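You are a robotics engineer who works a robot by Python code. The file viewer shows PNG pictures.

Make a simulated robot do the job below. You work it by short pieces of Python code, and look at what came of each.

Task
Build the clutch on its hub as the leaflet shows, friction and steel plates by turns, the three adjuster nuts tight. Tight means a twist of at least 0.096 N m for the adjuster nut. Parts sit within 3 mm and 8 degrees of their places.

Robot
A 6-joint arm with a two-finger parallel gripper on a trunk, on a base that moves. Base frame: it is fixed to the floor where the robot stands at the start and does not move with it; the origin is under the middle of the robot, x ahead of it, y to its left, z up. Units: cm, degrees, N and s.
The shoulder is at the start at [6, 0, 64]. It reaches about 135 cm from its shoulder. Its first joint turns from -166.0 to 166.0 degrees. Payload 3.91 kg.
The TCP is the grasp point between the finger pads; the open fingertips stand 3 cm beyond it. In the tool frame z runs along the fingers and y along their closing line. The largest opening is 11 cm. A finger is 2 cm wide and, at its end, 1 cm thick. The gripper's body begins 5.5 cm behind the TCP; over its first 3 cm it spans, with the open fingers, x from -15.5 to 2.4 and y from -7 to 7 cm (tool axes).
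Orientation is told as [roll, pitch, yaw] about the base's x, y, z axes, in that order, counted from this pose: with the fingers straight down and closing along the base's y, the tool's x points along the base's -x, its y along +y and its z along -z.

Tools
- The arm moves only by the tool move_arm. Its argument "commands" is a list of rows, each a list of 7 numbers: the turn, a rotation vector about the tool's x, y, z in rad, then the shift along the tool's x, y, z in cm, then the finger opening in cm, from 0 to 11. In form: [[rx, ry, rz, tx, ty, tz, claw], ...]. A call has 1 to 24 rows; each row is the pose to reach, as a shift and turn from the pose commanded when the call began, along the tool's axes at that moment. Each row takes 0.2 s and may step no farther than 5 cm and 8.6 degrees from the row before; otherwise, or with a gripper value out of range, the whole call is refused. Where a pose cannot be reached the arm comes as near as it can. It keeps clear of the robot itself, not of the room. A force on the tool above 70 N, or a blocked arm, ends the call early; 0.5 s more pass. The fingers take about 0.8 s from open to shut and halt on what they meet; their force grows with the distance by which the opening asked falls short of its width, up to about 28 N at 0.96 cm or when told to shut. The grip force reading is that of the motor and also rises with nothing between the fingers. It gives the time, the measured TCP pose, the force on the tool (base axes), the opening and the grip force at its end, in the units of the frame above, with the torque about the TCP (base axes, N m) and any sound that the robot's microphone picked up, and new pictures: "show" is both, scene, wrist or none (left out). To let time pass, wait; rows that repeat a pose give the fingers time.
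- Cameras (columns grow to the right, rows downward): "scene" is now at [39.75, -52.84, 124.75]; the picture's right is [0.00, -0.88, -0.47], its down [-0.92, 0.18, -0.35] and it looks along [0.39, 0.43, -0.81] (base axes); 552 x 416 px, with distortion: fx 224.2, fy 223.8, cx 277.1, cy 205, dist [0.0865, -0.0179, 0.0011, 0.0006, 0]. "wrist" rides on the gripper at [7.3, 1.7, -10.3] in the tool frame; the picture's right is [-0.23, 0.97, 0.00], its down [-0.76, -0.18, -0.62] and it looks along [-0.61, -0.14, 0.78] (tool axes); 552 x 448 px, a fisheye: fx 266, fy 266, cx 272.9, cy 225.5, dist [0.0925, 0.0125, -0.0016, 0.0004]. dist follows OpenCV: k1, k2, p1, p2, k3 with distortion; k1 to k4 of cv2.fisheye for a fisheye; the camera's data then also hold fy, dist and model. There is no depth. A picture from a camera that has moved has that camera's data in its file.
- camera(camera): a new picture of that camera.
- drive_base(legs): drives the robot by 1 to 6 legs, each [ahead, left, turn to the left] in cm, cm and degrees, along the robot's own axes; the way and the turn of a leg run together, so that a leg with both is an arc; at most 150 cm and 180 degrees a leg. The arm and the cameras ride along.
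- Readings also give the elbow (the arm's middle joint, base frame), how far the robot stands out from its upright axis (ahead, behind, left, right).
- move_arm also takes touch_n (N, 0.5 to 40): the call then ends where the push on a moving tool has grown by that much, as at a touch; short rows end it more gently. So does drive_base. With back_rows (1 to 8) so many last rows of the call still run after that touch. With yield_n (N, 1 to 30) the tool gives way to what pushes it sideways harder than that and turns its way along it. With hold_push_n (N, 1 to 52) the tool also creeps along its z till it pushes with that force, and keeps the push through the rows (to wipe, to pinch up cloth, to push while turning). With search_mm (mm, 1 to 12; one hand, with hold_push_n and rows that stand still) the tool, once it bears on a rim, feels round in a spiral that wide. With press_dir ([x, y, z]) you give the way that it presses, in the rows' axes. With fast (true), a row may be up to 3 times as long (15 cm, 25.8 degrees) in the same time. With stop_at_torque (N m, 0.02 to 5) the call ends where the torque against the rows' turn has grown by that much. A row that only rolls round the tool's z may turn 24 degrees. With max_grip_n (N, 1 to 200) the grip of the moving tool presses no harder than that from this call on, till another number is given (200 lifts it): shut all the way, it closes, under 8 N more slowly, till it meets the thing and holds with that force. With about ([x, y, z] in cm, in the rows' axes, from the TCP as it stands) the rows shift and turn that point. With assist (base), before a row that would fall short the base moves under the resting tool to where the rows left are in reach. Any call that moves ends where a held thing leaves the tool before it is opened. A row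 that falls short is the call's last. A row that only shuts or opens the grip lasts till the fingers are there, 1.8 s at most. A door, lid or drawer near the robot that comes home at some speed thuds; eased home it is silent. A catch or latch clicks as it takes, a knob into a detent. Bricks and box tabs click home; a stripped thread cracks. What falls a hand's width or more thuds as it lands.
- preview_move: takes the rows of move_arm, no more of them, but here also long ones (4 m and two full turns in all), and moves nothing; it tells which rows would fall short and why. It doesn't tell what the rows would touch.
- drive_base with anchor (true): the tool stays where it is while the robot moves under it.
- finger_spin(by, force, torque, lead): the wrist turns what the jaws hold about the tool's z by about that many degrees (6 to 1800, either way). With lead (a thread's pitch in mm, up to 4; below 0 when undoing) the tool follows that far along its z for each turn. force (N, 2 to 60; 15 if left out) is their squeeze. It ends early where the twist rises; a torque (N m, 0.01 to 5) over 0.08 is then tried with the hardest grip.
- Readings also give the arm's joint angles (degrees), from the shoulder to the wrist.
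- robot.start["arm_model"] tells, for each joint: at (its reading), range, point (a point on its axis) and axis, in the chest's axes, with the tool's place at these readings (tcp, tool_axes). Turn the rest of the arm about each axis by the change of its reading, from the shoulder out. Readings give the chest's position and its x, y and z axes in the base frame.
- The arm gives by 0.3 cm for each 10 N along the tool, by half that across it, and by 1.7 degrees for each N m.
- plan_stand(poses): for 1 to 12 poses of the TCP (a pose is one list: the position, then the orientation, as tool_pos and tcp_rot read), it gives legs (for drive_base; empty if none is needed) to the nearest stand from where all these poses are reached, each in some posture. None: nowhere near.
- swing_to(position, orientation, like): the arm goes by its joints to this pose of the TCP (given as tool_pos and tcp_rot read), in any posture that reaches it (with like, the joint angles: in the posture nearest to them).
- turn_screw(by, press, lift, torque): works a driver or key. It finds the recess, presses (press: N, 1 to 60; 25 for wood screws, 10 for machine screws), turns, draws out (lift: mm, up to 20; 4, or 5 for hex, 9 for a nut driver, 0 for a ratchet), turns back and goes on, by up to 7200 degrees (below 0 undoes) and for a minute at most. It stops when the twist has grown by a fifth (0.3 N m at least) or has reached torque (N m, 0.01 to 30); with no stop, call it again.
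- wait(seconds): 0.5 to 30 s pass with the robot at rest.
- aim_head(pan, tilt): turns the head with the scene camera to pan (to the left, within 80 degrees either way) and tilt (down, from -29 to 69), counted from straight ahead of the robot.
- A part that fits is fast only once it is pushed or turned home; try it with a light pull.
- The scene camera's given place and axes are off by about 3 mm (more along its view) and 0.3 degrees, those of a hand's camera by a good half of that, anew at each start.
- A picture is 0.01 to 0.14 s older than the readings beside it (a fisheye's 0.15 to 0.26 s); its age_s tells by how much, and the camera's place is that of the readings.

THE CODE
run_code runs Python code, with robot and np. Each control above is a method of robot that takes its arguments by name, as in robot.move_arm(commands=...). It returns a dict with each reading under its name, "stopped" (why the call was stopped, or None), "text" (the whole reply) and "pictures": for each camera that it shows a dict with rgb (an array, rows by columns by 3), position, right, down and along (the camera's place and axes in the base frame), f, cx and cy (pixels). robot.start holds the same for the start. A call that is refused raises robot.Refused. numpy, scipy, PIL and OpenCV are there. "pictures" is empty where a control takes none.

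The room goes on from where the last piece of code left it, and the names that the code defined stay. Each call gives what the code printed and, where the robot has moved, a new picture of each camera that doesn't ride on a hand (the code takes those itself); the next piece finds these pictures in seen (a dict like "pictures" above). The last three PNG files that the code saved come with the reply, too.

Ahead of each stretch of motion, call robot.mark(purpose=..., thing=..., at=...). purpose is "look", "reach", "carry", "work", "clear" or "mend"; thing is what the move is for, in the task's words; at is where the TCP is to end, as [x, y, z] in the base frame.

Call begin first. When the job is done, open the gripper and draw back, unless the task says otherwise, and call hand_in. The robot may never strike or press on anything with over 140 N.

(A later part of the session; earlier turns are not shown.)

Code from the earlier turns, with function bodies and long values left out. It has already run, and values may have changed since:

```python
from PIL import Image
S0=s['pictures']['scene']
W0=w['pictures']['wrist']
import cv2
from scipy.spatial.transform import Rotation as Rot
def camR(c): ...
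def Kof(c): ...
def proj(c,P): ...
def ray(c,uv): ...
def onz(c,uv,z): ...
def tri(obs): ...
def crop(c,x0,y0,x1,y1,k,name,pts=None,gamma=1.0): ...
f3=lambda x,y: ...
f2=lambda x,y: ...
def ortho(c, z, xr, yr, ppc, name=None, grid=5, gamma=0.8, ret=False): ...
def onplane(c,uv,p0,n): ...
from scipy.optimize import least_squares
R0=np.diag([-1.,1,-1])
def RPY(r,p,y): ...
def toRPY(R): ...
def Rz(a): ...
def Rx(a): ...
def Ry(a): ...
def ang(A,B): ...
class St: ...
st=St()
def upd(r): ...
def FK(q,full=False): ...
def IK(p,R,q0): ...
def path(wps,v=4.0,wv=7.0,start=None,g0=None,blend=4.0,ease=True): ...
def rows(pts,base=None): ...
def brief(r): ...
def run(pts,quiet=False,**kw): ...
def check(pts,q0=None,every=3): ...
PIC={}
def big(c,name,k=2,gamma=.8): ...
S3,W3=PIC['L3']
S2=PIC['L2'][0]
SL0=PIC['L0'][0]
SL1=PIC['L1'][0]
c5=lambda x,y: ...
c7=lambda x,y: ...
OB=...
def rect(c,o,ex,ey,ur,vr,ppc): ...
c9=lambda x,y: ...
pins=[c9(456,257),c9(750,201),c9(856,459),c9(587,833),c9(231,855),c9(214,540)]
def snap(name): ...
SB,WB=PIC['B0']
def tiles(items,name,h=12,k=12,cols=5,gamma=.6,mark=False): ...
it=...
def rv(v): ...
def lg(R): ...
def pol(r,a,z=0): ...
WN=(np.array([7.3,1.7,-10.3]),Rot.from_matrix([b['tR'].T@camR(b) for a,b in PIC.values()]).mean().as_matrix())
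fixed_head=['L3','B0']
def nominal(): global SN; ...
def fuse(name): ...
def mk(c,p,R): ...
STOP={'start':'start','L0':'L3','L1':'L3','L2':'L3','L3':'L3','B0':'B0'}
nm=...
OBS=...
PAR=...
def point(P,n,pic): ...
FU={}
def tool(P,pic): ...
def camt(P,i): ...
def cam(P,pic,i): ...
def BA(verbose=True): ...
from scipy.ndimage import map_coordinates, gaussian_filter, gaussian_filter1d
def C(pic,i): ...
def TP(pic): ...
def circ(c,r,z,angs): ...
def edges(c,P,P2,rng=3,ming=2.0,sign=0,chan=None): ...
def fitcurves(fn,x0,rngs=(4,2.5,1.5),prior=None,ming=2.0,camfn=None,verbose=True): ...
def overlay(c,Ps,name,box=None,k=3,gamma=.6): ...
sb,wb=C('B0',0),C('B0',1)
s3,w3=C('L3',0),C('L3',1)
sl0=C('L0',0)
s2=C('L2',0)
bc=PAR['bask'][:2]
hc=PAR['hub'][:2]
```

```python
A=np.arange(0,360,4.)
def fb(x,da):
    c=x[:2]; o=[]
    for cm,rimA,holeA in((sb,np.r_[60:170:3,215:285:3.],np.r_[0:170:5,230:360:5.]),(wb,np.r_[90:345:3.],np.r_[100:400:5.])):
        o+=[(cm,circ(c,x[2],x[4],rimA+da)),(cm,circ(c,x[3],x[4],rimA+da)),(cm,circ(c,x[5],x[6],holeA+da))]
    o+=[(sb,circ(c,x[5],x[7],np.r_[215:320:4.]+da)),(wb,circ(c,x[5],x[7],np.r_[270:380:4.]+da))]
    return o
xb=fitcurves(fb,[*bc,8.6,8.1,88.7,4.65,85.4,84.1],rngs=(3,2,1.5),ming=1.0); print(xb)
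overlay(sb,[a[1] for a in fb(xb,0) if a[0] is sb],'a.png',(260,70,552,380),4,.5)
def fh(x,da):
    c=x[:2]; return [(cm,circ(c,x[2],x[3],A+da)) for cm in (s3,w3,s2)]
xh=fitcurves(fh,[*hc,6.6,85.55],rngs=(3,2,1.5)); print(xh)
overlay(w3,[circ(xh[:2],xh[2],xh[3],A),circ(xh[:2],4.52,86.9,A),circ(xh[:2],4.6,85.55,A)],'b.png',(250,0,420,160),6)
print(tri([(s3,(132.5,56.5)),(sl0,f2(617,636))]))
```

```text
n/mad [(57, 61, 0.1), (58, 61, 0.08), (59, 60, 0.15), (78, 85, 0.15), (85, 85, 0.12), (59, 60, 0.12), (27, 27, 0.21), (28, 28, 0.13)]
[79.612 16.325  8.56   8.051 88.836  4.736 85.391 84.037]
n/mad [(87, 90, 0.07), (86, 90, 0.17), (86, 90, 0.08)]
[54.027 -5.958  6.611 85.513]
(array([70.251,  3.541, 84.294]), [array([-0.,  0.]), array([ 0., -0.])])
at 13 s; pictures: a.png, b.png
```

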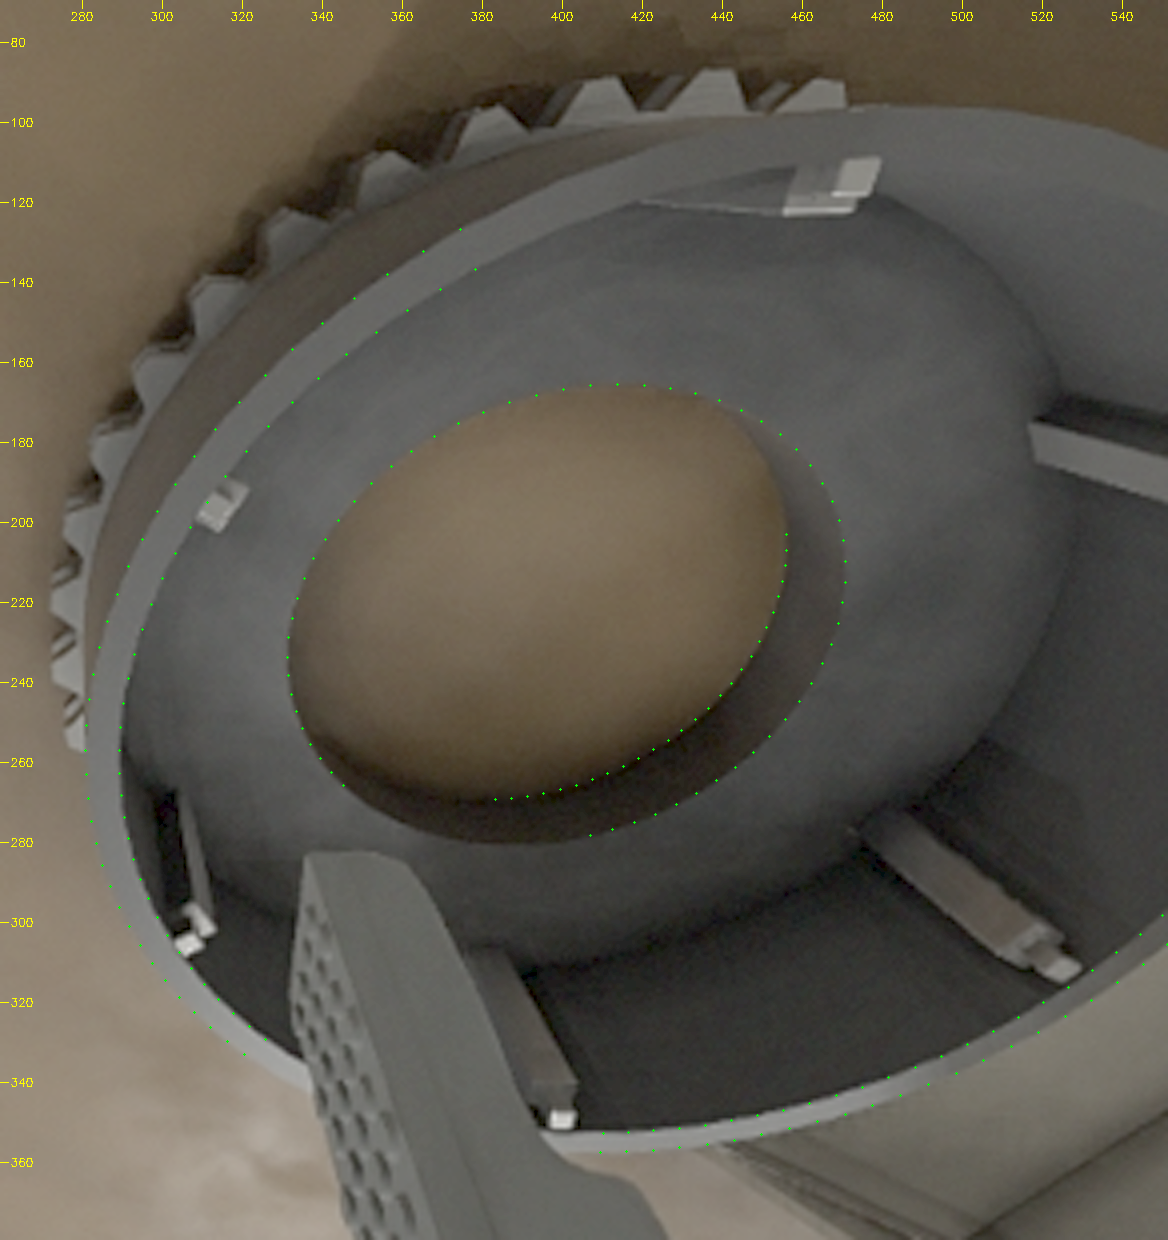

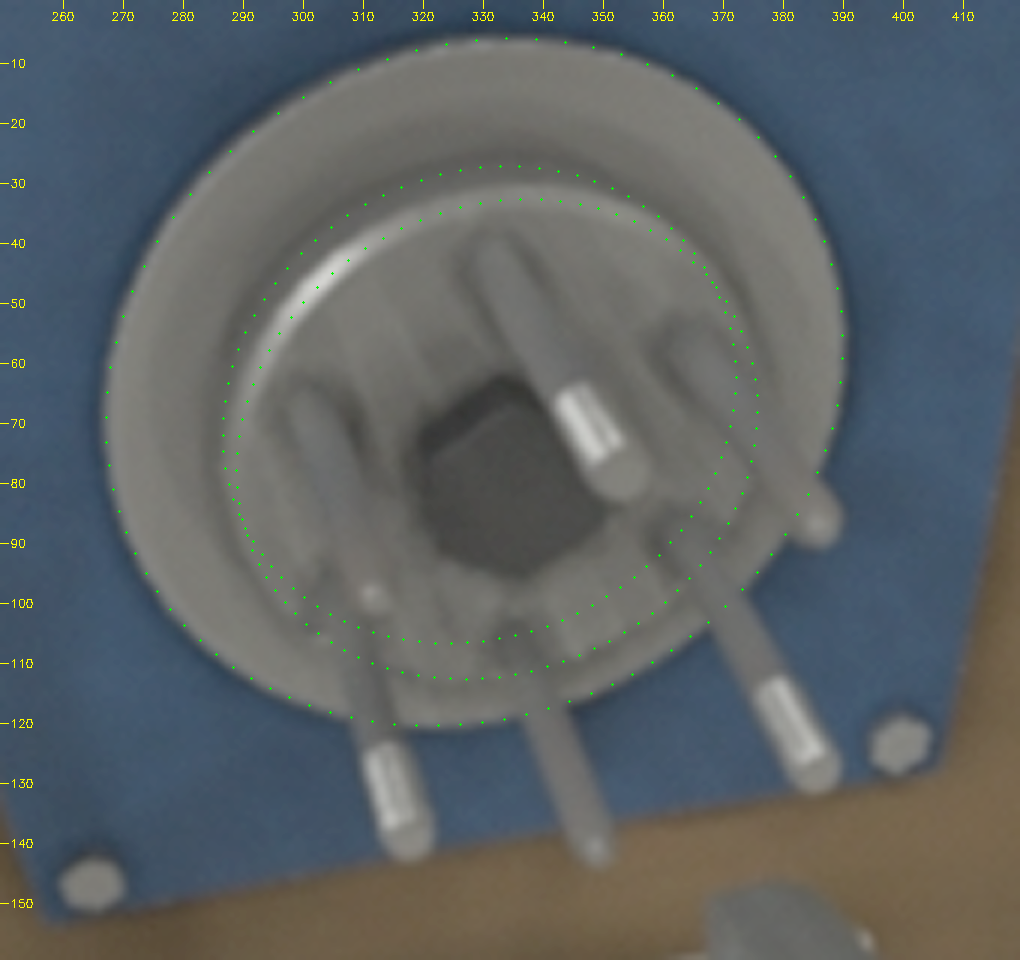

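```python
HC=np.array([54.027,-5.958]); HY=-0.88
gp=np.r_[xb[:2],0]+pol(8.28,120.4,88.85); gR=RPY(0,0,30.4)
robot.mark(purpose='reach',thing='basket',at=gp.tolist())
r=run(path([(gp+[0,0,3.5],gR,2.8),(gp,gR,2.4)],v=2.5)+[(gp,gR,0)])
snap('B1'); fixed_head.append('B1')
robot.mark(purpose='carry',thing='basket',at=(gp+[-1,0.5,7]).tolist())
r=run(path([(gp+[0,0,2],gR,0,1.2),(gp+[-1,.5,7],gR,0,2.5)]))
r=robot.wait(seconds=.5); upd(r); brief(r)
a,b=snap('B2'); fixed_head.append('B2'); big(b,'b.png',2,.7)
```

```text
t 15.0 pos [75.47, 23.46, 88.9] rot [0.0, -0.1, 30.2] F [3.4, 0.6, 0.8] T [0.14, 0.01, -0.13] w 0.56 ff 27.9 q [-18.7, 14.1, 0.0, 91.8, -0.1, 73.7, -11.5] stop None
   > joints allow a turn about the tool's z of: [180.0, -160.0]
   cmd-meas [-0.048  0.007 -0.05 ] [-0.05   0.086  0.2  ]
t 16.8 pos [74.41, 24.05, 95.5] rot [0.7, 0.0, 30.3] F [0.8, 0.6, -12.0] T [0.42, 0.21, 0.05] w 0.96 ff 28.5 q [-19.1, 12.4, 0.0, 87.1, 0.8, 80.4, -11.4] stop None
   > joints allow a turn about the tool's z of: [180.0, -160.0]
   cmd-meas [ 0.012 -0.083  0.35 ] [-0.604 -0.354  0.1  ]
t 17.3 pos [74.4, 24.05, 95.49] rot [0.7, 0.0, 30.3] F [-0.1, 2.2, -12.4] T [0.44, 0.21, 0.08] w 0.95 ff 28.1 q [-19.1, 12.4, 0.0, 87.1, 0.8, 80.4, -11.4] stop None
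   > mean force: [0.16, 0.93, -12.04]
at 17 s; pictures: scene, b.png
```

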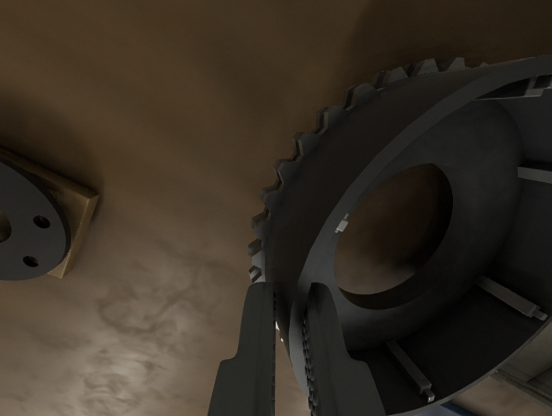

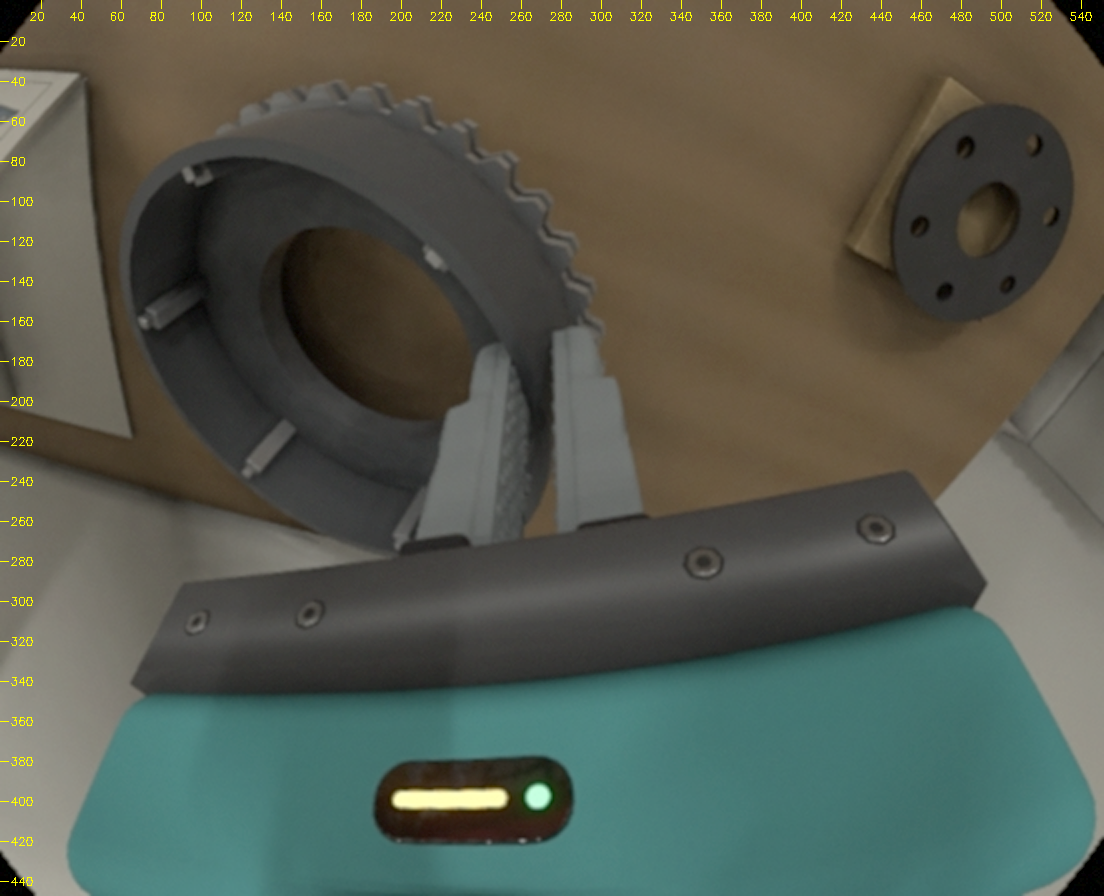

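```python
sb2,wb2=C('B2',0),C('B2',1)
BK=dict(ro=8.56,ri=8.05,h=4.8,rh=4.74,hf=1.35)
def bpose(x): return np.array(x[:3]),rv(x[3:6])
def bpts(x,P): p,R=bpose(x); return p+np.atleast_2d(P)@R.T
ro=[(sb2,90,(340,229)),(sb2,210,(430,398)),(sb2,270,(543,317)),(wb2,150,f2(432,258)),(wb2,210,f2(190,173)),(wb2,270,f2(144,323)),(wb2,330,f2(248,473))]
o=least_squares(lambda x:np.concatenate([proj(c,bpts(x,pol(7.88,a,4.66)))[0]-uv for c,a,uv in ro]),[79,17,87,10,5,0]); print(o.x,o.fun)
def fb2(x,da):
    o=[]
    for cm,rimA,holeA in((sb2,np.r_[50:100:3,200:270:3.],np.r_[210:380:5.]),(wb2,np.r_[150:345:3.],np.r_[200:380:5.])):
        o+=[(cm,bpts(x,circ((0,0),BK['ro'],BK['h'],rimA+da))),(cm,bpts(x,circ((0,0),BK['ri'],BK['h'],rimA+da))),(cm,bpts(x,circ((0,0),BK['rh'],BK['hf'],holeA+da)))]
    return o
x0=o.x; x2=fitcurves(fb2,x0,prior=lambda x:np.concatenate([proj(c,bpts(x,pol(7.88,a,4.66)))[0]-uv for c,a,uv in ro]),ming=1); print(x2)
low=bpts(x2,circ((0,0),9.3,0,A)); print('lowest',low[np.argmin(low[:,2])],'com',bpts(x2,[0,0,1.5]),'tcp',TP('B2')[0])
p,R=TP('B2'); print('wall in tool',(bpts(x2,[pol(8.56,120,4.8),pol(8.05,120,4.8),pol(8.56,120,1.35),pol(8.05,120,1.35)])-p)@R)
overlay(wb2,[a[1] for a in fb2(x2,0) if a[0] is wb2],'a.png',(40,20,340,300),4)
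print(C('B1',0)['tp'])
```

```text
[77.535 18.372 86.954 15.887 10.175  0.865] [ 0.311 -0.224  0.442  0.411 -0.498 -0.686  1.004 -0.681 -0.791 -0.122  0.123 -0.044 -0.53   0.928]
n/mad [(34, 41, 0.17), (40, 41, 0.12), (17, 34, 0.3), (57, 65, 0.14), (62, 65, 0.11), (31, 36, 0.22)]
[77.564 18.3   86.852 15.234 10.307  0.496]
lowest [82.563 11.028 83.918] com [[77.831 17.909 88.276]] tcp [74.35  24.017 95.609]
wall in tool [[ 0.001  0.037  1.508]
 [ 0.002 -0.449  1.662]
 [ 0.071  1.081  4.795]
 [ 0.073  0.595  4.95 ]]
[75.47 23.46 88.9 ]
at 17 s; pictures: a.png
```

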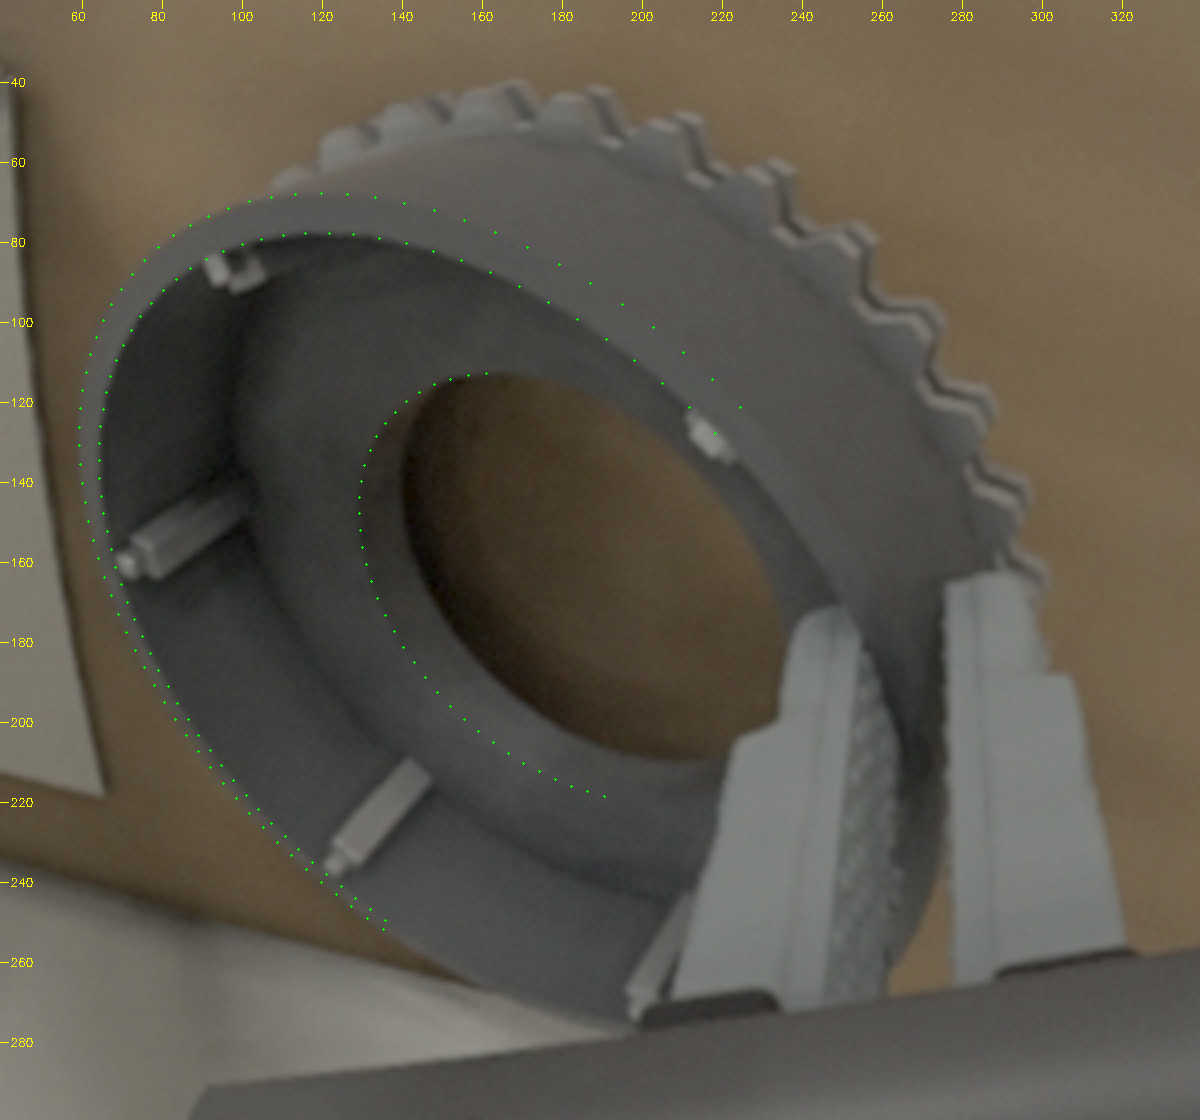

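```python
robot.mark(purpose='mend',thing='basket',at=[73.2,25.9,90.4])
piv=low[np.argmin(low[:,2])].copy(); rim=bpts(x2,pol(8.3,120,4.8))[0]; tl=np.array([x2[3],x2[4],0.])
p0=st.cmd[0].copy(); wp=[]
for u in (.33,.66,1.0):
    q=piv+rv(-tl*u)@(rim-piv); wp.append((p0+(q-rim)+np.array([0,0,-.25*u]),gR,0,1.0))
print([w[0] for w in wp])
r=run(path(wp))
```

```text
[array([73.872, 24.781, 94.107]), array([73.422, 25.445, 92.269]), array([73.071, 25.965, 90.297])]
t 19.4 pos [73.19, 26.07, 90.5] rot [0.1, -0.2, 30.3] F [-0.8, -1.0, -9.9] T [0.09, -0.05, -0.03] w 0.57 ff 27.6 q [-21.1, 12.5, 0.0, 92.3, 0.0, 74.8, -9.0] stop None
   > joints allow a turn about the tool's z of: [180.0, -160.0]
   cmd-meas [-0.119 -0.105 -0.203] [-0.187  0.122  0.1  ]
at 19 s; pictures: scene
```

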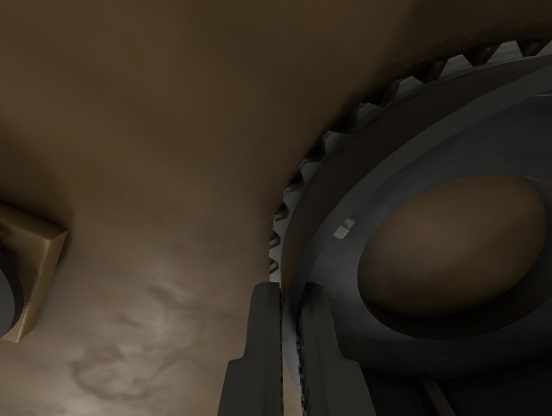

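```python
p0=st.cmd[0].copy()
r=run([(p0+[0,0,-.2],gR,0),(p0+[0,0,-.4],gR,0),(p0+[0,0,-.5],gR,0)])
if st.F[2]>-5:
    p0=st.cmd[0].copy()
    robot.mark(purpose='reach',thing='basket',at=[77.3,18.7,93.5])
    pts=[(p0,gR,2.2)]; 
    pts+=path([(p0+[0,0,3.6],gR,2.6,2.5),((77.3,18.7,93.5),RPY(0,0,0.5),5.6)],g0=2.2,blend=2)
    r=run(pts); a,b=snap('B3'); fixed_head.append('B3'); big(b,'b.png',2,.7)
```

```text
t 20.3 pos [73.19, 26.07, 90.5] rot [0.1, -0.2, 30.3] F [3.2, 0.4, 4.8] T [0.01, 0.09, -0.07] w 0.57 ff 28.2 q [-21.1, 12.6, 0.0, 92.2, 0.0, 74.8, -9.0] stop None
   > joints allow a turn about the tool's z of: [180.0, -160.0]
   cmd-meas [-0.119 -0.105 -0.703] [-0.187  0.122  0.1  ]
t 24.6 pos [77.25, 18.75, 93.52] rot [-0.1, 0.2, 0.4] F [-0.4, 0.2, 0.6] T [0.0, 0.0, 0.02] w 5.64 ff 0.1 q [-14.8, 13.9, 0.0, 87.2, -0.1, 78.9, 14.5] stop None
   > joints allow a turn about the tool's z of: [150.0, -180.0]
   cmd-meas [ 0.05 -0.05 -0.02] [ 0.102 -0.199  0.1  ]
at 25 s; pictures: scene, b.png
```

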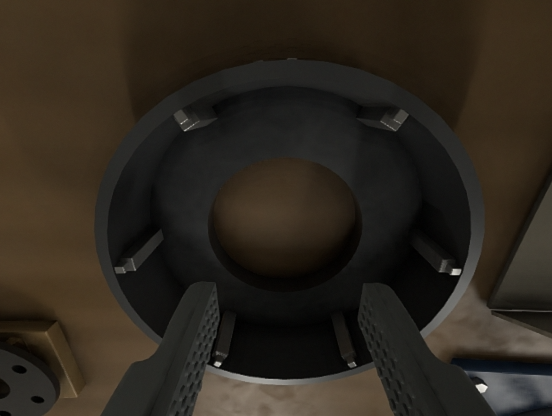

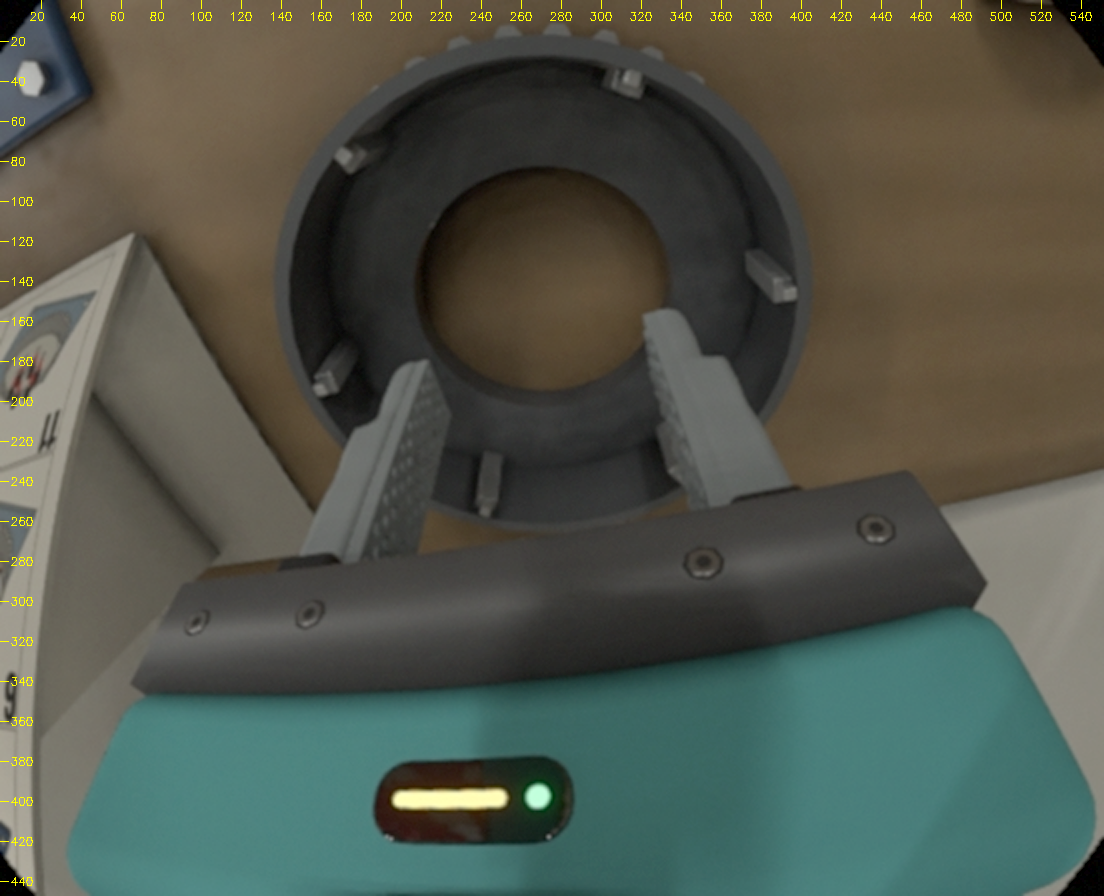

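```python
sb3,wb3=C('B3',0),C('B3',1)
def bfit(pic,x0,ribs,rngs=(3,2,1.5),zr=None):
    cs=[C(pic,0),C(pic,1)]
    def fn(x,da):
        o=[]
        for cm in cs: o+=[(cm,bpts(x,circ((0,0),BK['ro'],BK['h'],A+da))),(cm,bpts(x,circ((0,0),BK['ri'],BK['h'],A+da))),(cm,bpts(x,circ((0,0),BK['rh'],BK['hf'],A+da)))]
        return o
    pr=lambda x:np.concatenate([proj(cs[i],bpts(x,pol(7.88,a,4.66)))[0]-uv for i,a,uv in ribs])
    x=least_squares(pr,x0).x; x=fitcurves(fn,x,rngs,prior=pr,ming=1); print('ribres',pr(x)); return x,fn,cs
x3,fn,cs=bfit('B3',[77.3,18.7,84,0,0,0],[(0,30,(180,116)),(0,330,(402,116)),(0,90,(119,270)),(0,270,(456,271)),(0,150,(217,363.5)),(0,210,(352,364.5)),(1,90,f2(789,293)),(1,150,f2(631,77)),(1,210,f2(344,155)),(1,270,f2(321,387)),(1,330,f2(486,511))]); print(x3)
def CT(pic,i):  # camera in tool frame
    t,Q=camt(PAR,i); return mk(PIC[pic][i],t,Q)
st_,wt_=CT('B3',0),CT('B3',1)
crop(sb3,90,270,240,416,7,'a.png',gamma=.55); crop(wb3,140,145,410,290,5,'b.png',gamma=.8)
for uv in [(216,282),(200,282),(191,285),(175,312),(159,347),(150,358),(133,363),(101,415)]: print(uv,onplane(st_,uv,(-.95,0,0),(1,0,0))[0])
for uv in [(643,314),(672,310),(684,316),(700,355),(722,357),(790,487),(708,507)]: print(uv,onplane(wt_,f2(*uv),(.95,0,0),(1,0,0))[0])
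```

```text
n/mad [(81, 90, 0.23), (75, 90, 0.18), (90, 90, 0.12), (79, 90, 0.35), (82, 90, 0.34), (82, 90, 0.16)]
ribres [-0.328  1.042 -1.859  0.739  0.364 -0.146 -0.862  0.565  0.386 -0.639 -0.649 -0.584 -0.304  0.073 -0.02   0.643 -0.269  0.228 -0.191  1.118 -0.502 -0.092]
[77.349 18.773 84.024 -0.026 -0.139  0.358]
(216, 282) [-0.95   2.825  2.981]
(200, 282) [-0.95   3.448  2.991]
(191, 285) [-0.95   3.739  2.838]
(175, 312) [-0.95   3.817  1.625]
(159, 347) [-0.95   3.756  0.471]
(150, 358) [-0.95   3.847  0.18 ]
(133, 363) [-0.95   4.223  0.069]
(101, 415) [-0.95   4.263 -0.985]
(643, 314) [0.95  3.071 2.981]
(672, 310) [0.95  3.85  2.895]
(684, 316) [0.95  4.071 2.411]
(700, 355) [0.95  3.986 0.314]
(722, 357) [0.95  4.431 0.059]
(790, 487) [ 0.95   4.43  -4.234]
(708, 507) [ 0.95   3.04  -4.337]
at 25 s; pictures: a.png, b.png
```

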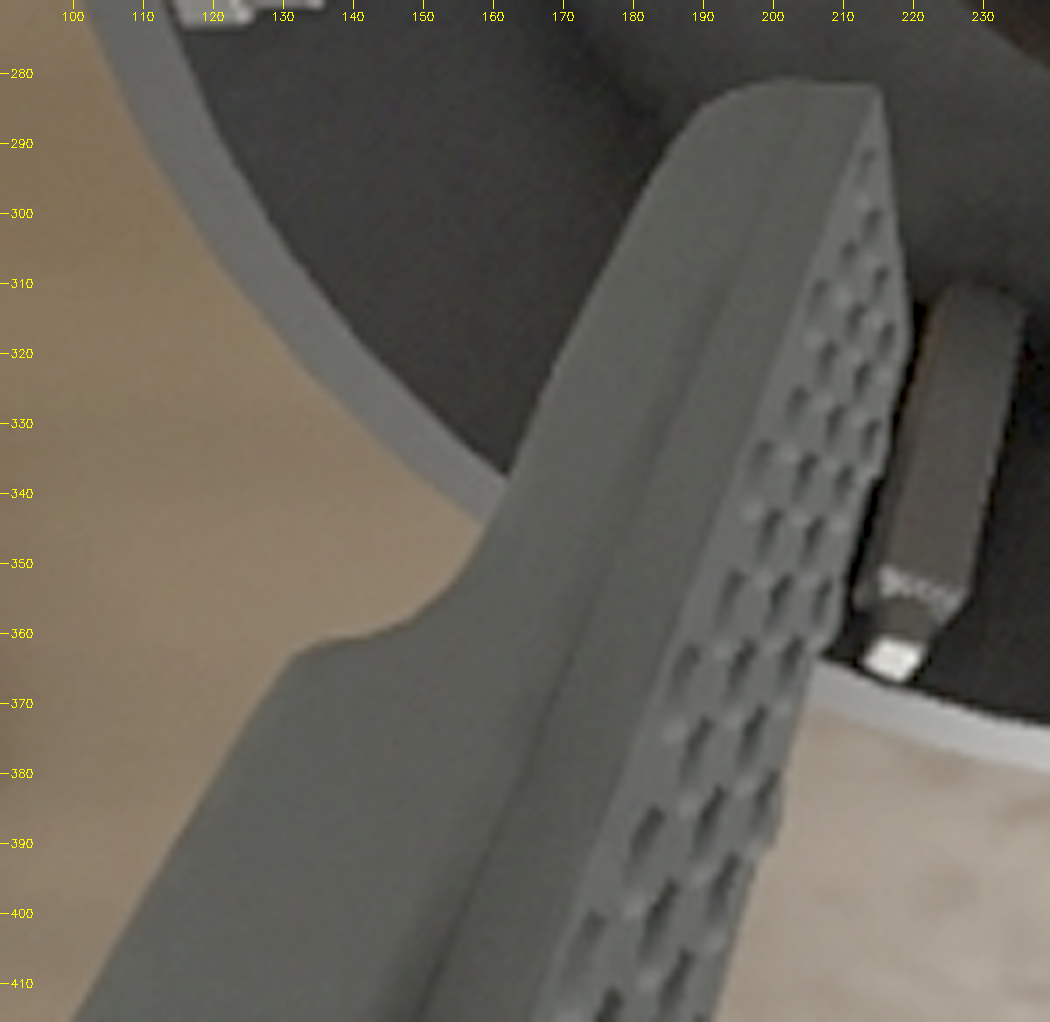

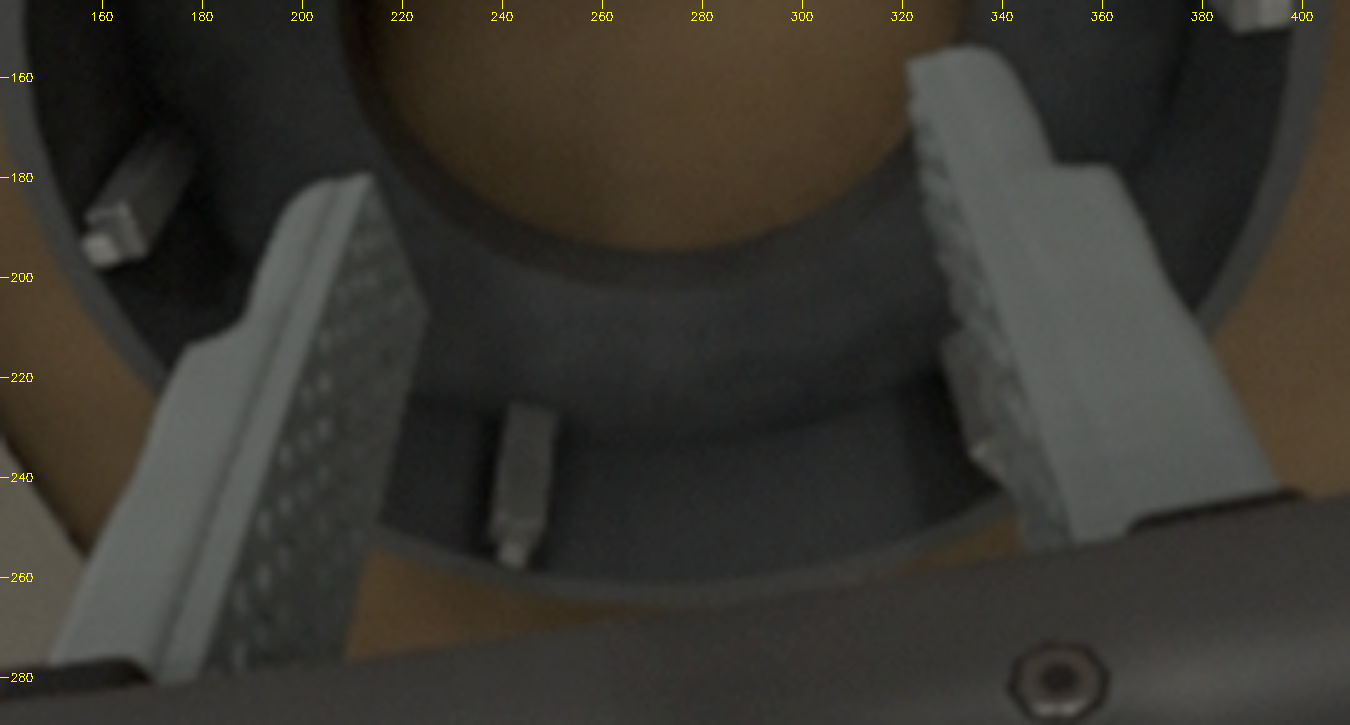

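```python
gp=np.array([77.36,18.76,87.2]); gR=RPY(0,0,0.4)
robot.mark(purpose='reach',thing='basket',at=gp.tolist())
r=run(path([(gp,gR,6.5)],v=2.5)+[(gp,gR,9.0)]+[(gp,gR,9.0)])
robot.mark(purpose='carry',thing='basket',at=(gp+[0,0,2]).tolist())
if st.w<8:
    r=run(path([(gp+[0,0,2],gR,9.0)],v=1.0)+[(gp+[0,0,2],gR,9.0)]*3)
a,b=snap('B4'); fixed_head.append('B4'); big(b,'b.png',2,.7)
```

```text
t 30.8 pos [77.43, 18.84, 87.8] rot [-0.2, -0.3, 0.3] F [-0.1, -2.7, 15.5] T [-0.03, -0.08, -0.05] w 7.33 ff 0.1 q [-14.9, 14.9, 0.0, 92.0, -0.4, 72.7, 14.8] stop None
   > mean force: [-0.23, -2.71, 15.26]
   > joints allow a turn about the tool's z of: [150.0, -180.0]
   cmd-meas [-0.07 -0.08 -0.6 ] [0.198 0.301 0.101]
t 32.3 pos [77.49, 18.71, 88.64] rot [-0.3, 0.0, 0.4] F [0.3, -0.4, -18.7] T [-0.03, 0.05, -0.02] w 7.33 ff 0.0 q [-14.8, 14.5, 0.0, 91.4, -0.3, 73.8, 14.5] stop None
   > mean force: [0.05, 0.16, -18.3]
   > joints allow a turn about the tool's z of: [150.0, -180.0]
   cmd-meas [-0.13  0.05  0.56] [ 0.3    0.002 -0.   ]
at 32 s; pictures: scene, b.png
```

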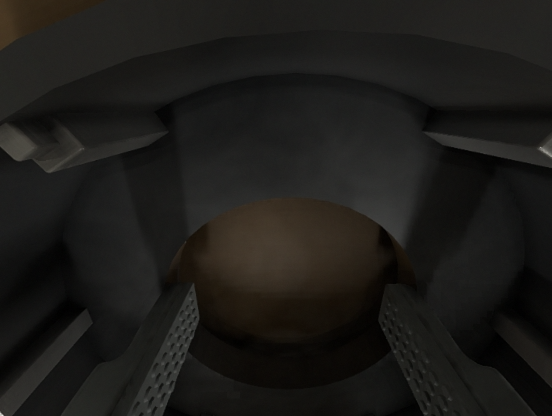

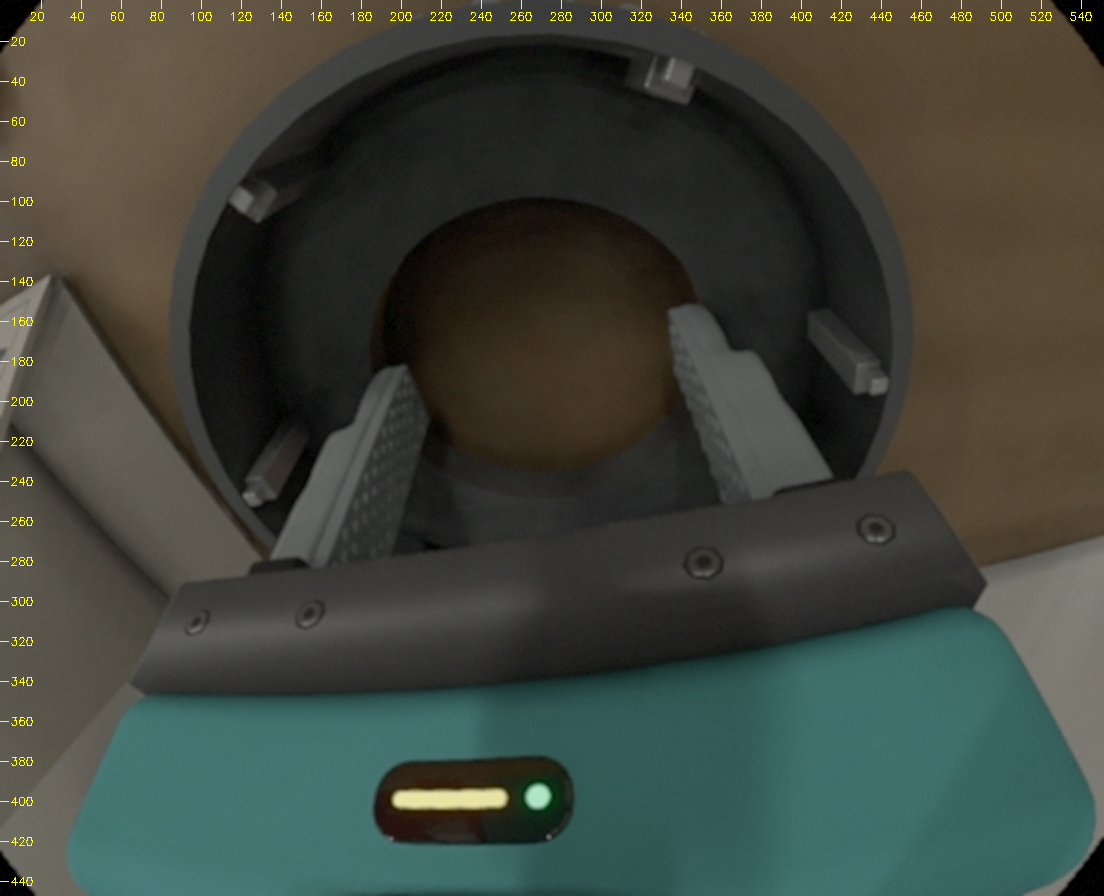

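```python
def bfit_tool(pic,x0,ribs,verbose=True):
    cs=[CT(pic,0),CT(pic,1)]
    # basket frame given in a z-up copy of the tool frame
    cs=[mk(c,R0@c['position'],R0@camR(c)) for c in cs]
    def fn(x,da):
        o=[(cs[1],bpts(x,circ((0,0),BK['ro'],BK['h'],np.r_[84:290:3.]+da))),(cs[1],bpts(x,circ((0,0),BK['ri'],BK['h'],np.r_[84:290:3.]+da)))]
        for cm in cs: o+=[(cm,bpts(x,circ((0,0),BK['rh'],BK['hf'],np.r_[-50:50:3.,125:235:3.]+da)))]
        o+=[(cs[0],bpts(x,circ((0,0),BK['ri'],BK['h'],np.r_[-24:24:1.5]+da)))]
        return o
    pr=lambda x:np.concatenate([proj(cs[i],bpts(x,pol(7.88,a,4.66)))[0]-uv for i,a,uv in ribs])
    x=least_squares(pr,x0).x; x=fitcurves(fn,x,(4,2.5,1.5),prior=lambda x:.5*pr(x),ming=1,verbose=verbose); return x,fn,cs
ribs4=[(0,30,(14,140)),(1,90,f2(878,384)),(1,150,f2(676,68)),(1,210,f2(241,198)),(1,270,f2(251,498))]
x4,fn,cs=bfit_tool('B4',[0,0,-3.8,0,0,0],ribs4); print(x4,'finger depth in bore',x4[2]+1.35+3)
r=robot.wait(seconds=1.0); upd(r); brief(r); snap('B5'); fixed_head.append('B5')
x5,fn,cs=bfit_tool('B5',x4,ribs4); print(x5,'finger depth in bore',x5[2]+1.35+3)
overlay(cs[1],[a[1] for a in fn(x5,0) if a[0] is cs[1]],'a.png',(70,0,470,290),3)
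```

```text
n/mad [(63, 69, 0.16), (67, 69, 0.19), (62, 71, 0.22), (53, 71, 0.16), (12, 32, 0.63)]
[-0.033  0.027 -3.891 -0.003 -0.119 -0.014] finger depth in bore 0.45859164384940154
t 35.3 pos [77.48, 18.71, 88.67] rot [-0.3, 0.0, 0.4] F [0.5, -0.4, -18.1] T [0.0, 0.01, -0.03] w 7.33 ff 0.2 q [-14.8, 14.5, 0.0, 91.4, -0.3, 73.8, 14.5] stop None
   > mean force: [-0.1, -0.18, -18.76]
n/mad [(63, 69, 0.16), (67, 69, 0.17), (60, 71, 0.23), (53, 71, 0.1), (13, 32, 0.79)]
[-0.028  0.025 -3.9    0.022 -0.402  0.212] finger depth in bore 0.4498744534019439
at 35 s; pictures: scene, a.png
```

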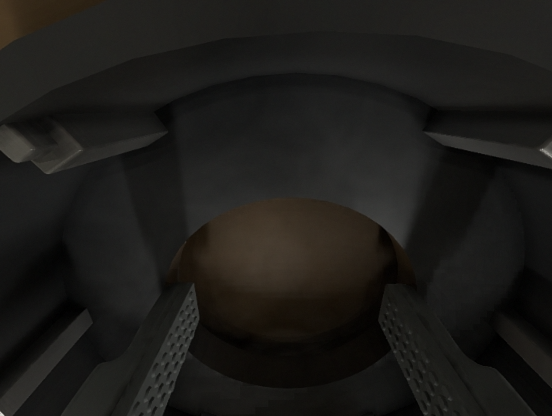

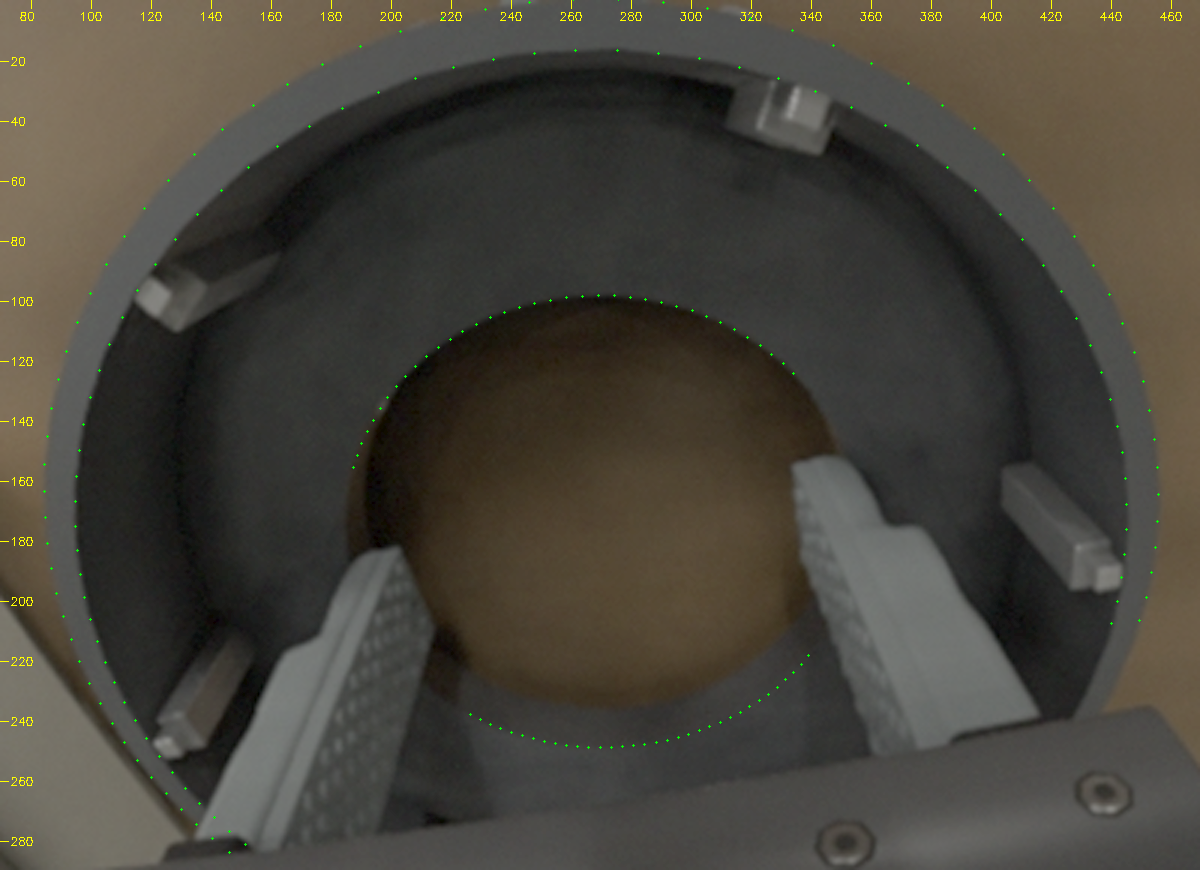

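```python
import builtins
def gentle(wps,v=2.0,ta=4.0,**kw):
    """like path, with a longer, softer start and stop"""
    fine=path(wps,v=v/10,wv=.6,ease=False,**kw); tot=len(fine)/10; fine=[(st.cmd[0],st.cmd[1],st.g)]+fine
    ta=min(ta,tot); T=tot+ta; N=int(np.ceil(T)); t=np.arange(1,N+1)*T/N
    s=np.where(t<ta,t*t/(2*ta),np.where(t>T-ta,tot-(T-t)**2/(2*ta),t-ta/2))*10
    out=[]
    for x in s:
        i=min(int(x),len(fine)-2); u=x-i; a,b=fine[i],fine[i+1]
        out.append((a[0]*(1-u)+b[0]*u,a[1]@rv(u*lg(a[1].T@b[1])),a[2]*(1-u)+b[2]*u))
    return out
robot.mark(purpose='carry',thing='basket',at=[73,17.5,91.5])
r=run(gentle([((73,17.5,91.5),gR,9.0)],v=2.0))
snap('B6'); fixed_head.append('B6')
print(np.abs(PIC['B6'][1]['rgb'][60:250,120:400].astype(int)-PIC['B5'][1]['rgb'][60:250,120:400]).mean())
```

```text
t 37.0 pos [73.11, 17.49, 90.97] rot [-0.3, 0.0, 0.4] F [0.4, 0.2, -18.7] T [0.0, 0.01, 0.01] w 7.33 ff 0.1 q [-14.8, 9.9, 0.0, 95.1, -0.3, 74.8, 14.5] stop None
   > joints allow a turn about the tool's z of: [150.0, -180.0]
   cmd-meas [-0.11  0.01  0.53] [ 0.3    0.002 -0.   ]
3.8859273182957392
at 37 s; pictures: scene
```

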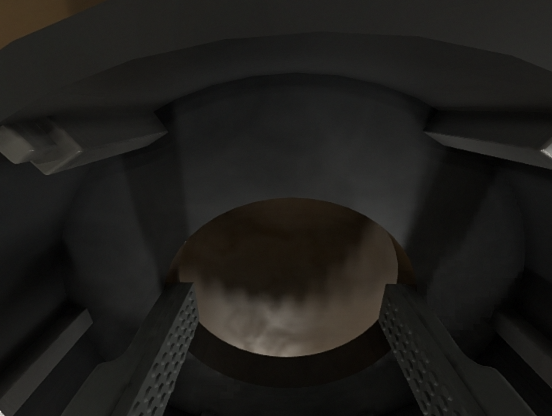

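```python
x6,fn,cs=bfit_tool('B6',x5,ribs4); print(x6,'finger depth in bore',x6[2]+1.35+3)
```

```text
n/mad [(60, 69, 0.19), (67, 69, 0.16), (63, 71, 0.29), (55, 71, 0.19), (12, 32, 0.75)]
[-0.021  0.028 -3.9    0.09  -0.604  0.288] finger depth in bore 0.4498670333415884
at 37 s; pictures: none, as the robot has not moved
```

```python
gR=RPY(0.2,0,-1.1)
tgt=np.array([54.0,-5.96,98.2])
robot.mark(purpose='carry',thing='basket',at=tgt.tolist())
pts=gentle([((65,11,100.2),None,9.0),((54.0,-5.96,100.2),gR,9.0),(tgt,gR,9.0,.12)],v=2.2,blend=6)
print(len(pts),[np.round(p[0],1).tolist() for p in pts])
for p,R,g in pts:
    d=np.linalg.norm(p[:2]-HC); 
    if .5<d<13.6 and p[2]-.55-3.9<94.6: print('LOW',p,d)
```

```text
21 [[72.8, 17.4, 91.7], [72.3, 17.0, 92.2], [71.5, 16.3, 93.1], [70.4, 15.4, 94.3], [69.1, 14.3, 95.8], [67.8, 13.2, 97.1], [66.5, 12.0, 98.3], [65.2, 10.7, 99.1], [64.0, 9.2, 99.7], [62.8, 7.5, 100.1], [61.6, 5.7, 100.2], [60.4, 3.9, 100.2], [59.2, 2.0, 100.2], [58.0, 0.2, 100.2], [56.8, -1.7, 100.2], [55.6, -3.5, 100.2], [54.5, -5.2, 100.1], [54.0, -5.9, 99.5], [54.0, -6.0, 98.8], [54.0, -6.0, 98.3], [54.0, -6.0, 98.2]]
at 37 s; pictures: none, as the robot has not moved
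```

```python
r=run(pts+[pts[-1]])
a,b=snap('B7'); fixed_head.append('B7'); big(b,'b.png',2,.7); big(a,'a.png',2,.6)
```

```text
t 43.6 pos [54.12, -5.89, 97.72] rot [0.2, 0.0, -1.4] F [-0.1, 0.2, -18.8] T [0.0, -0.02, 0.03] w 7.33 ff 0.1 q [7.1, -10.8, 0.0, 110.5, 0.2, 80.3, -5.9] stop None
   > joints allow a turn about the tool's z of: [170.0, -160.0]
   cmd-meas [-0.12 -0.07  0.48] [-0.  -0.   0.3]
at 44 s; pictures: scene, b.png, a.png
```

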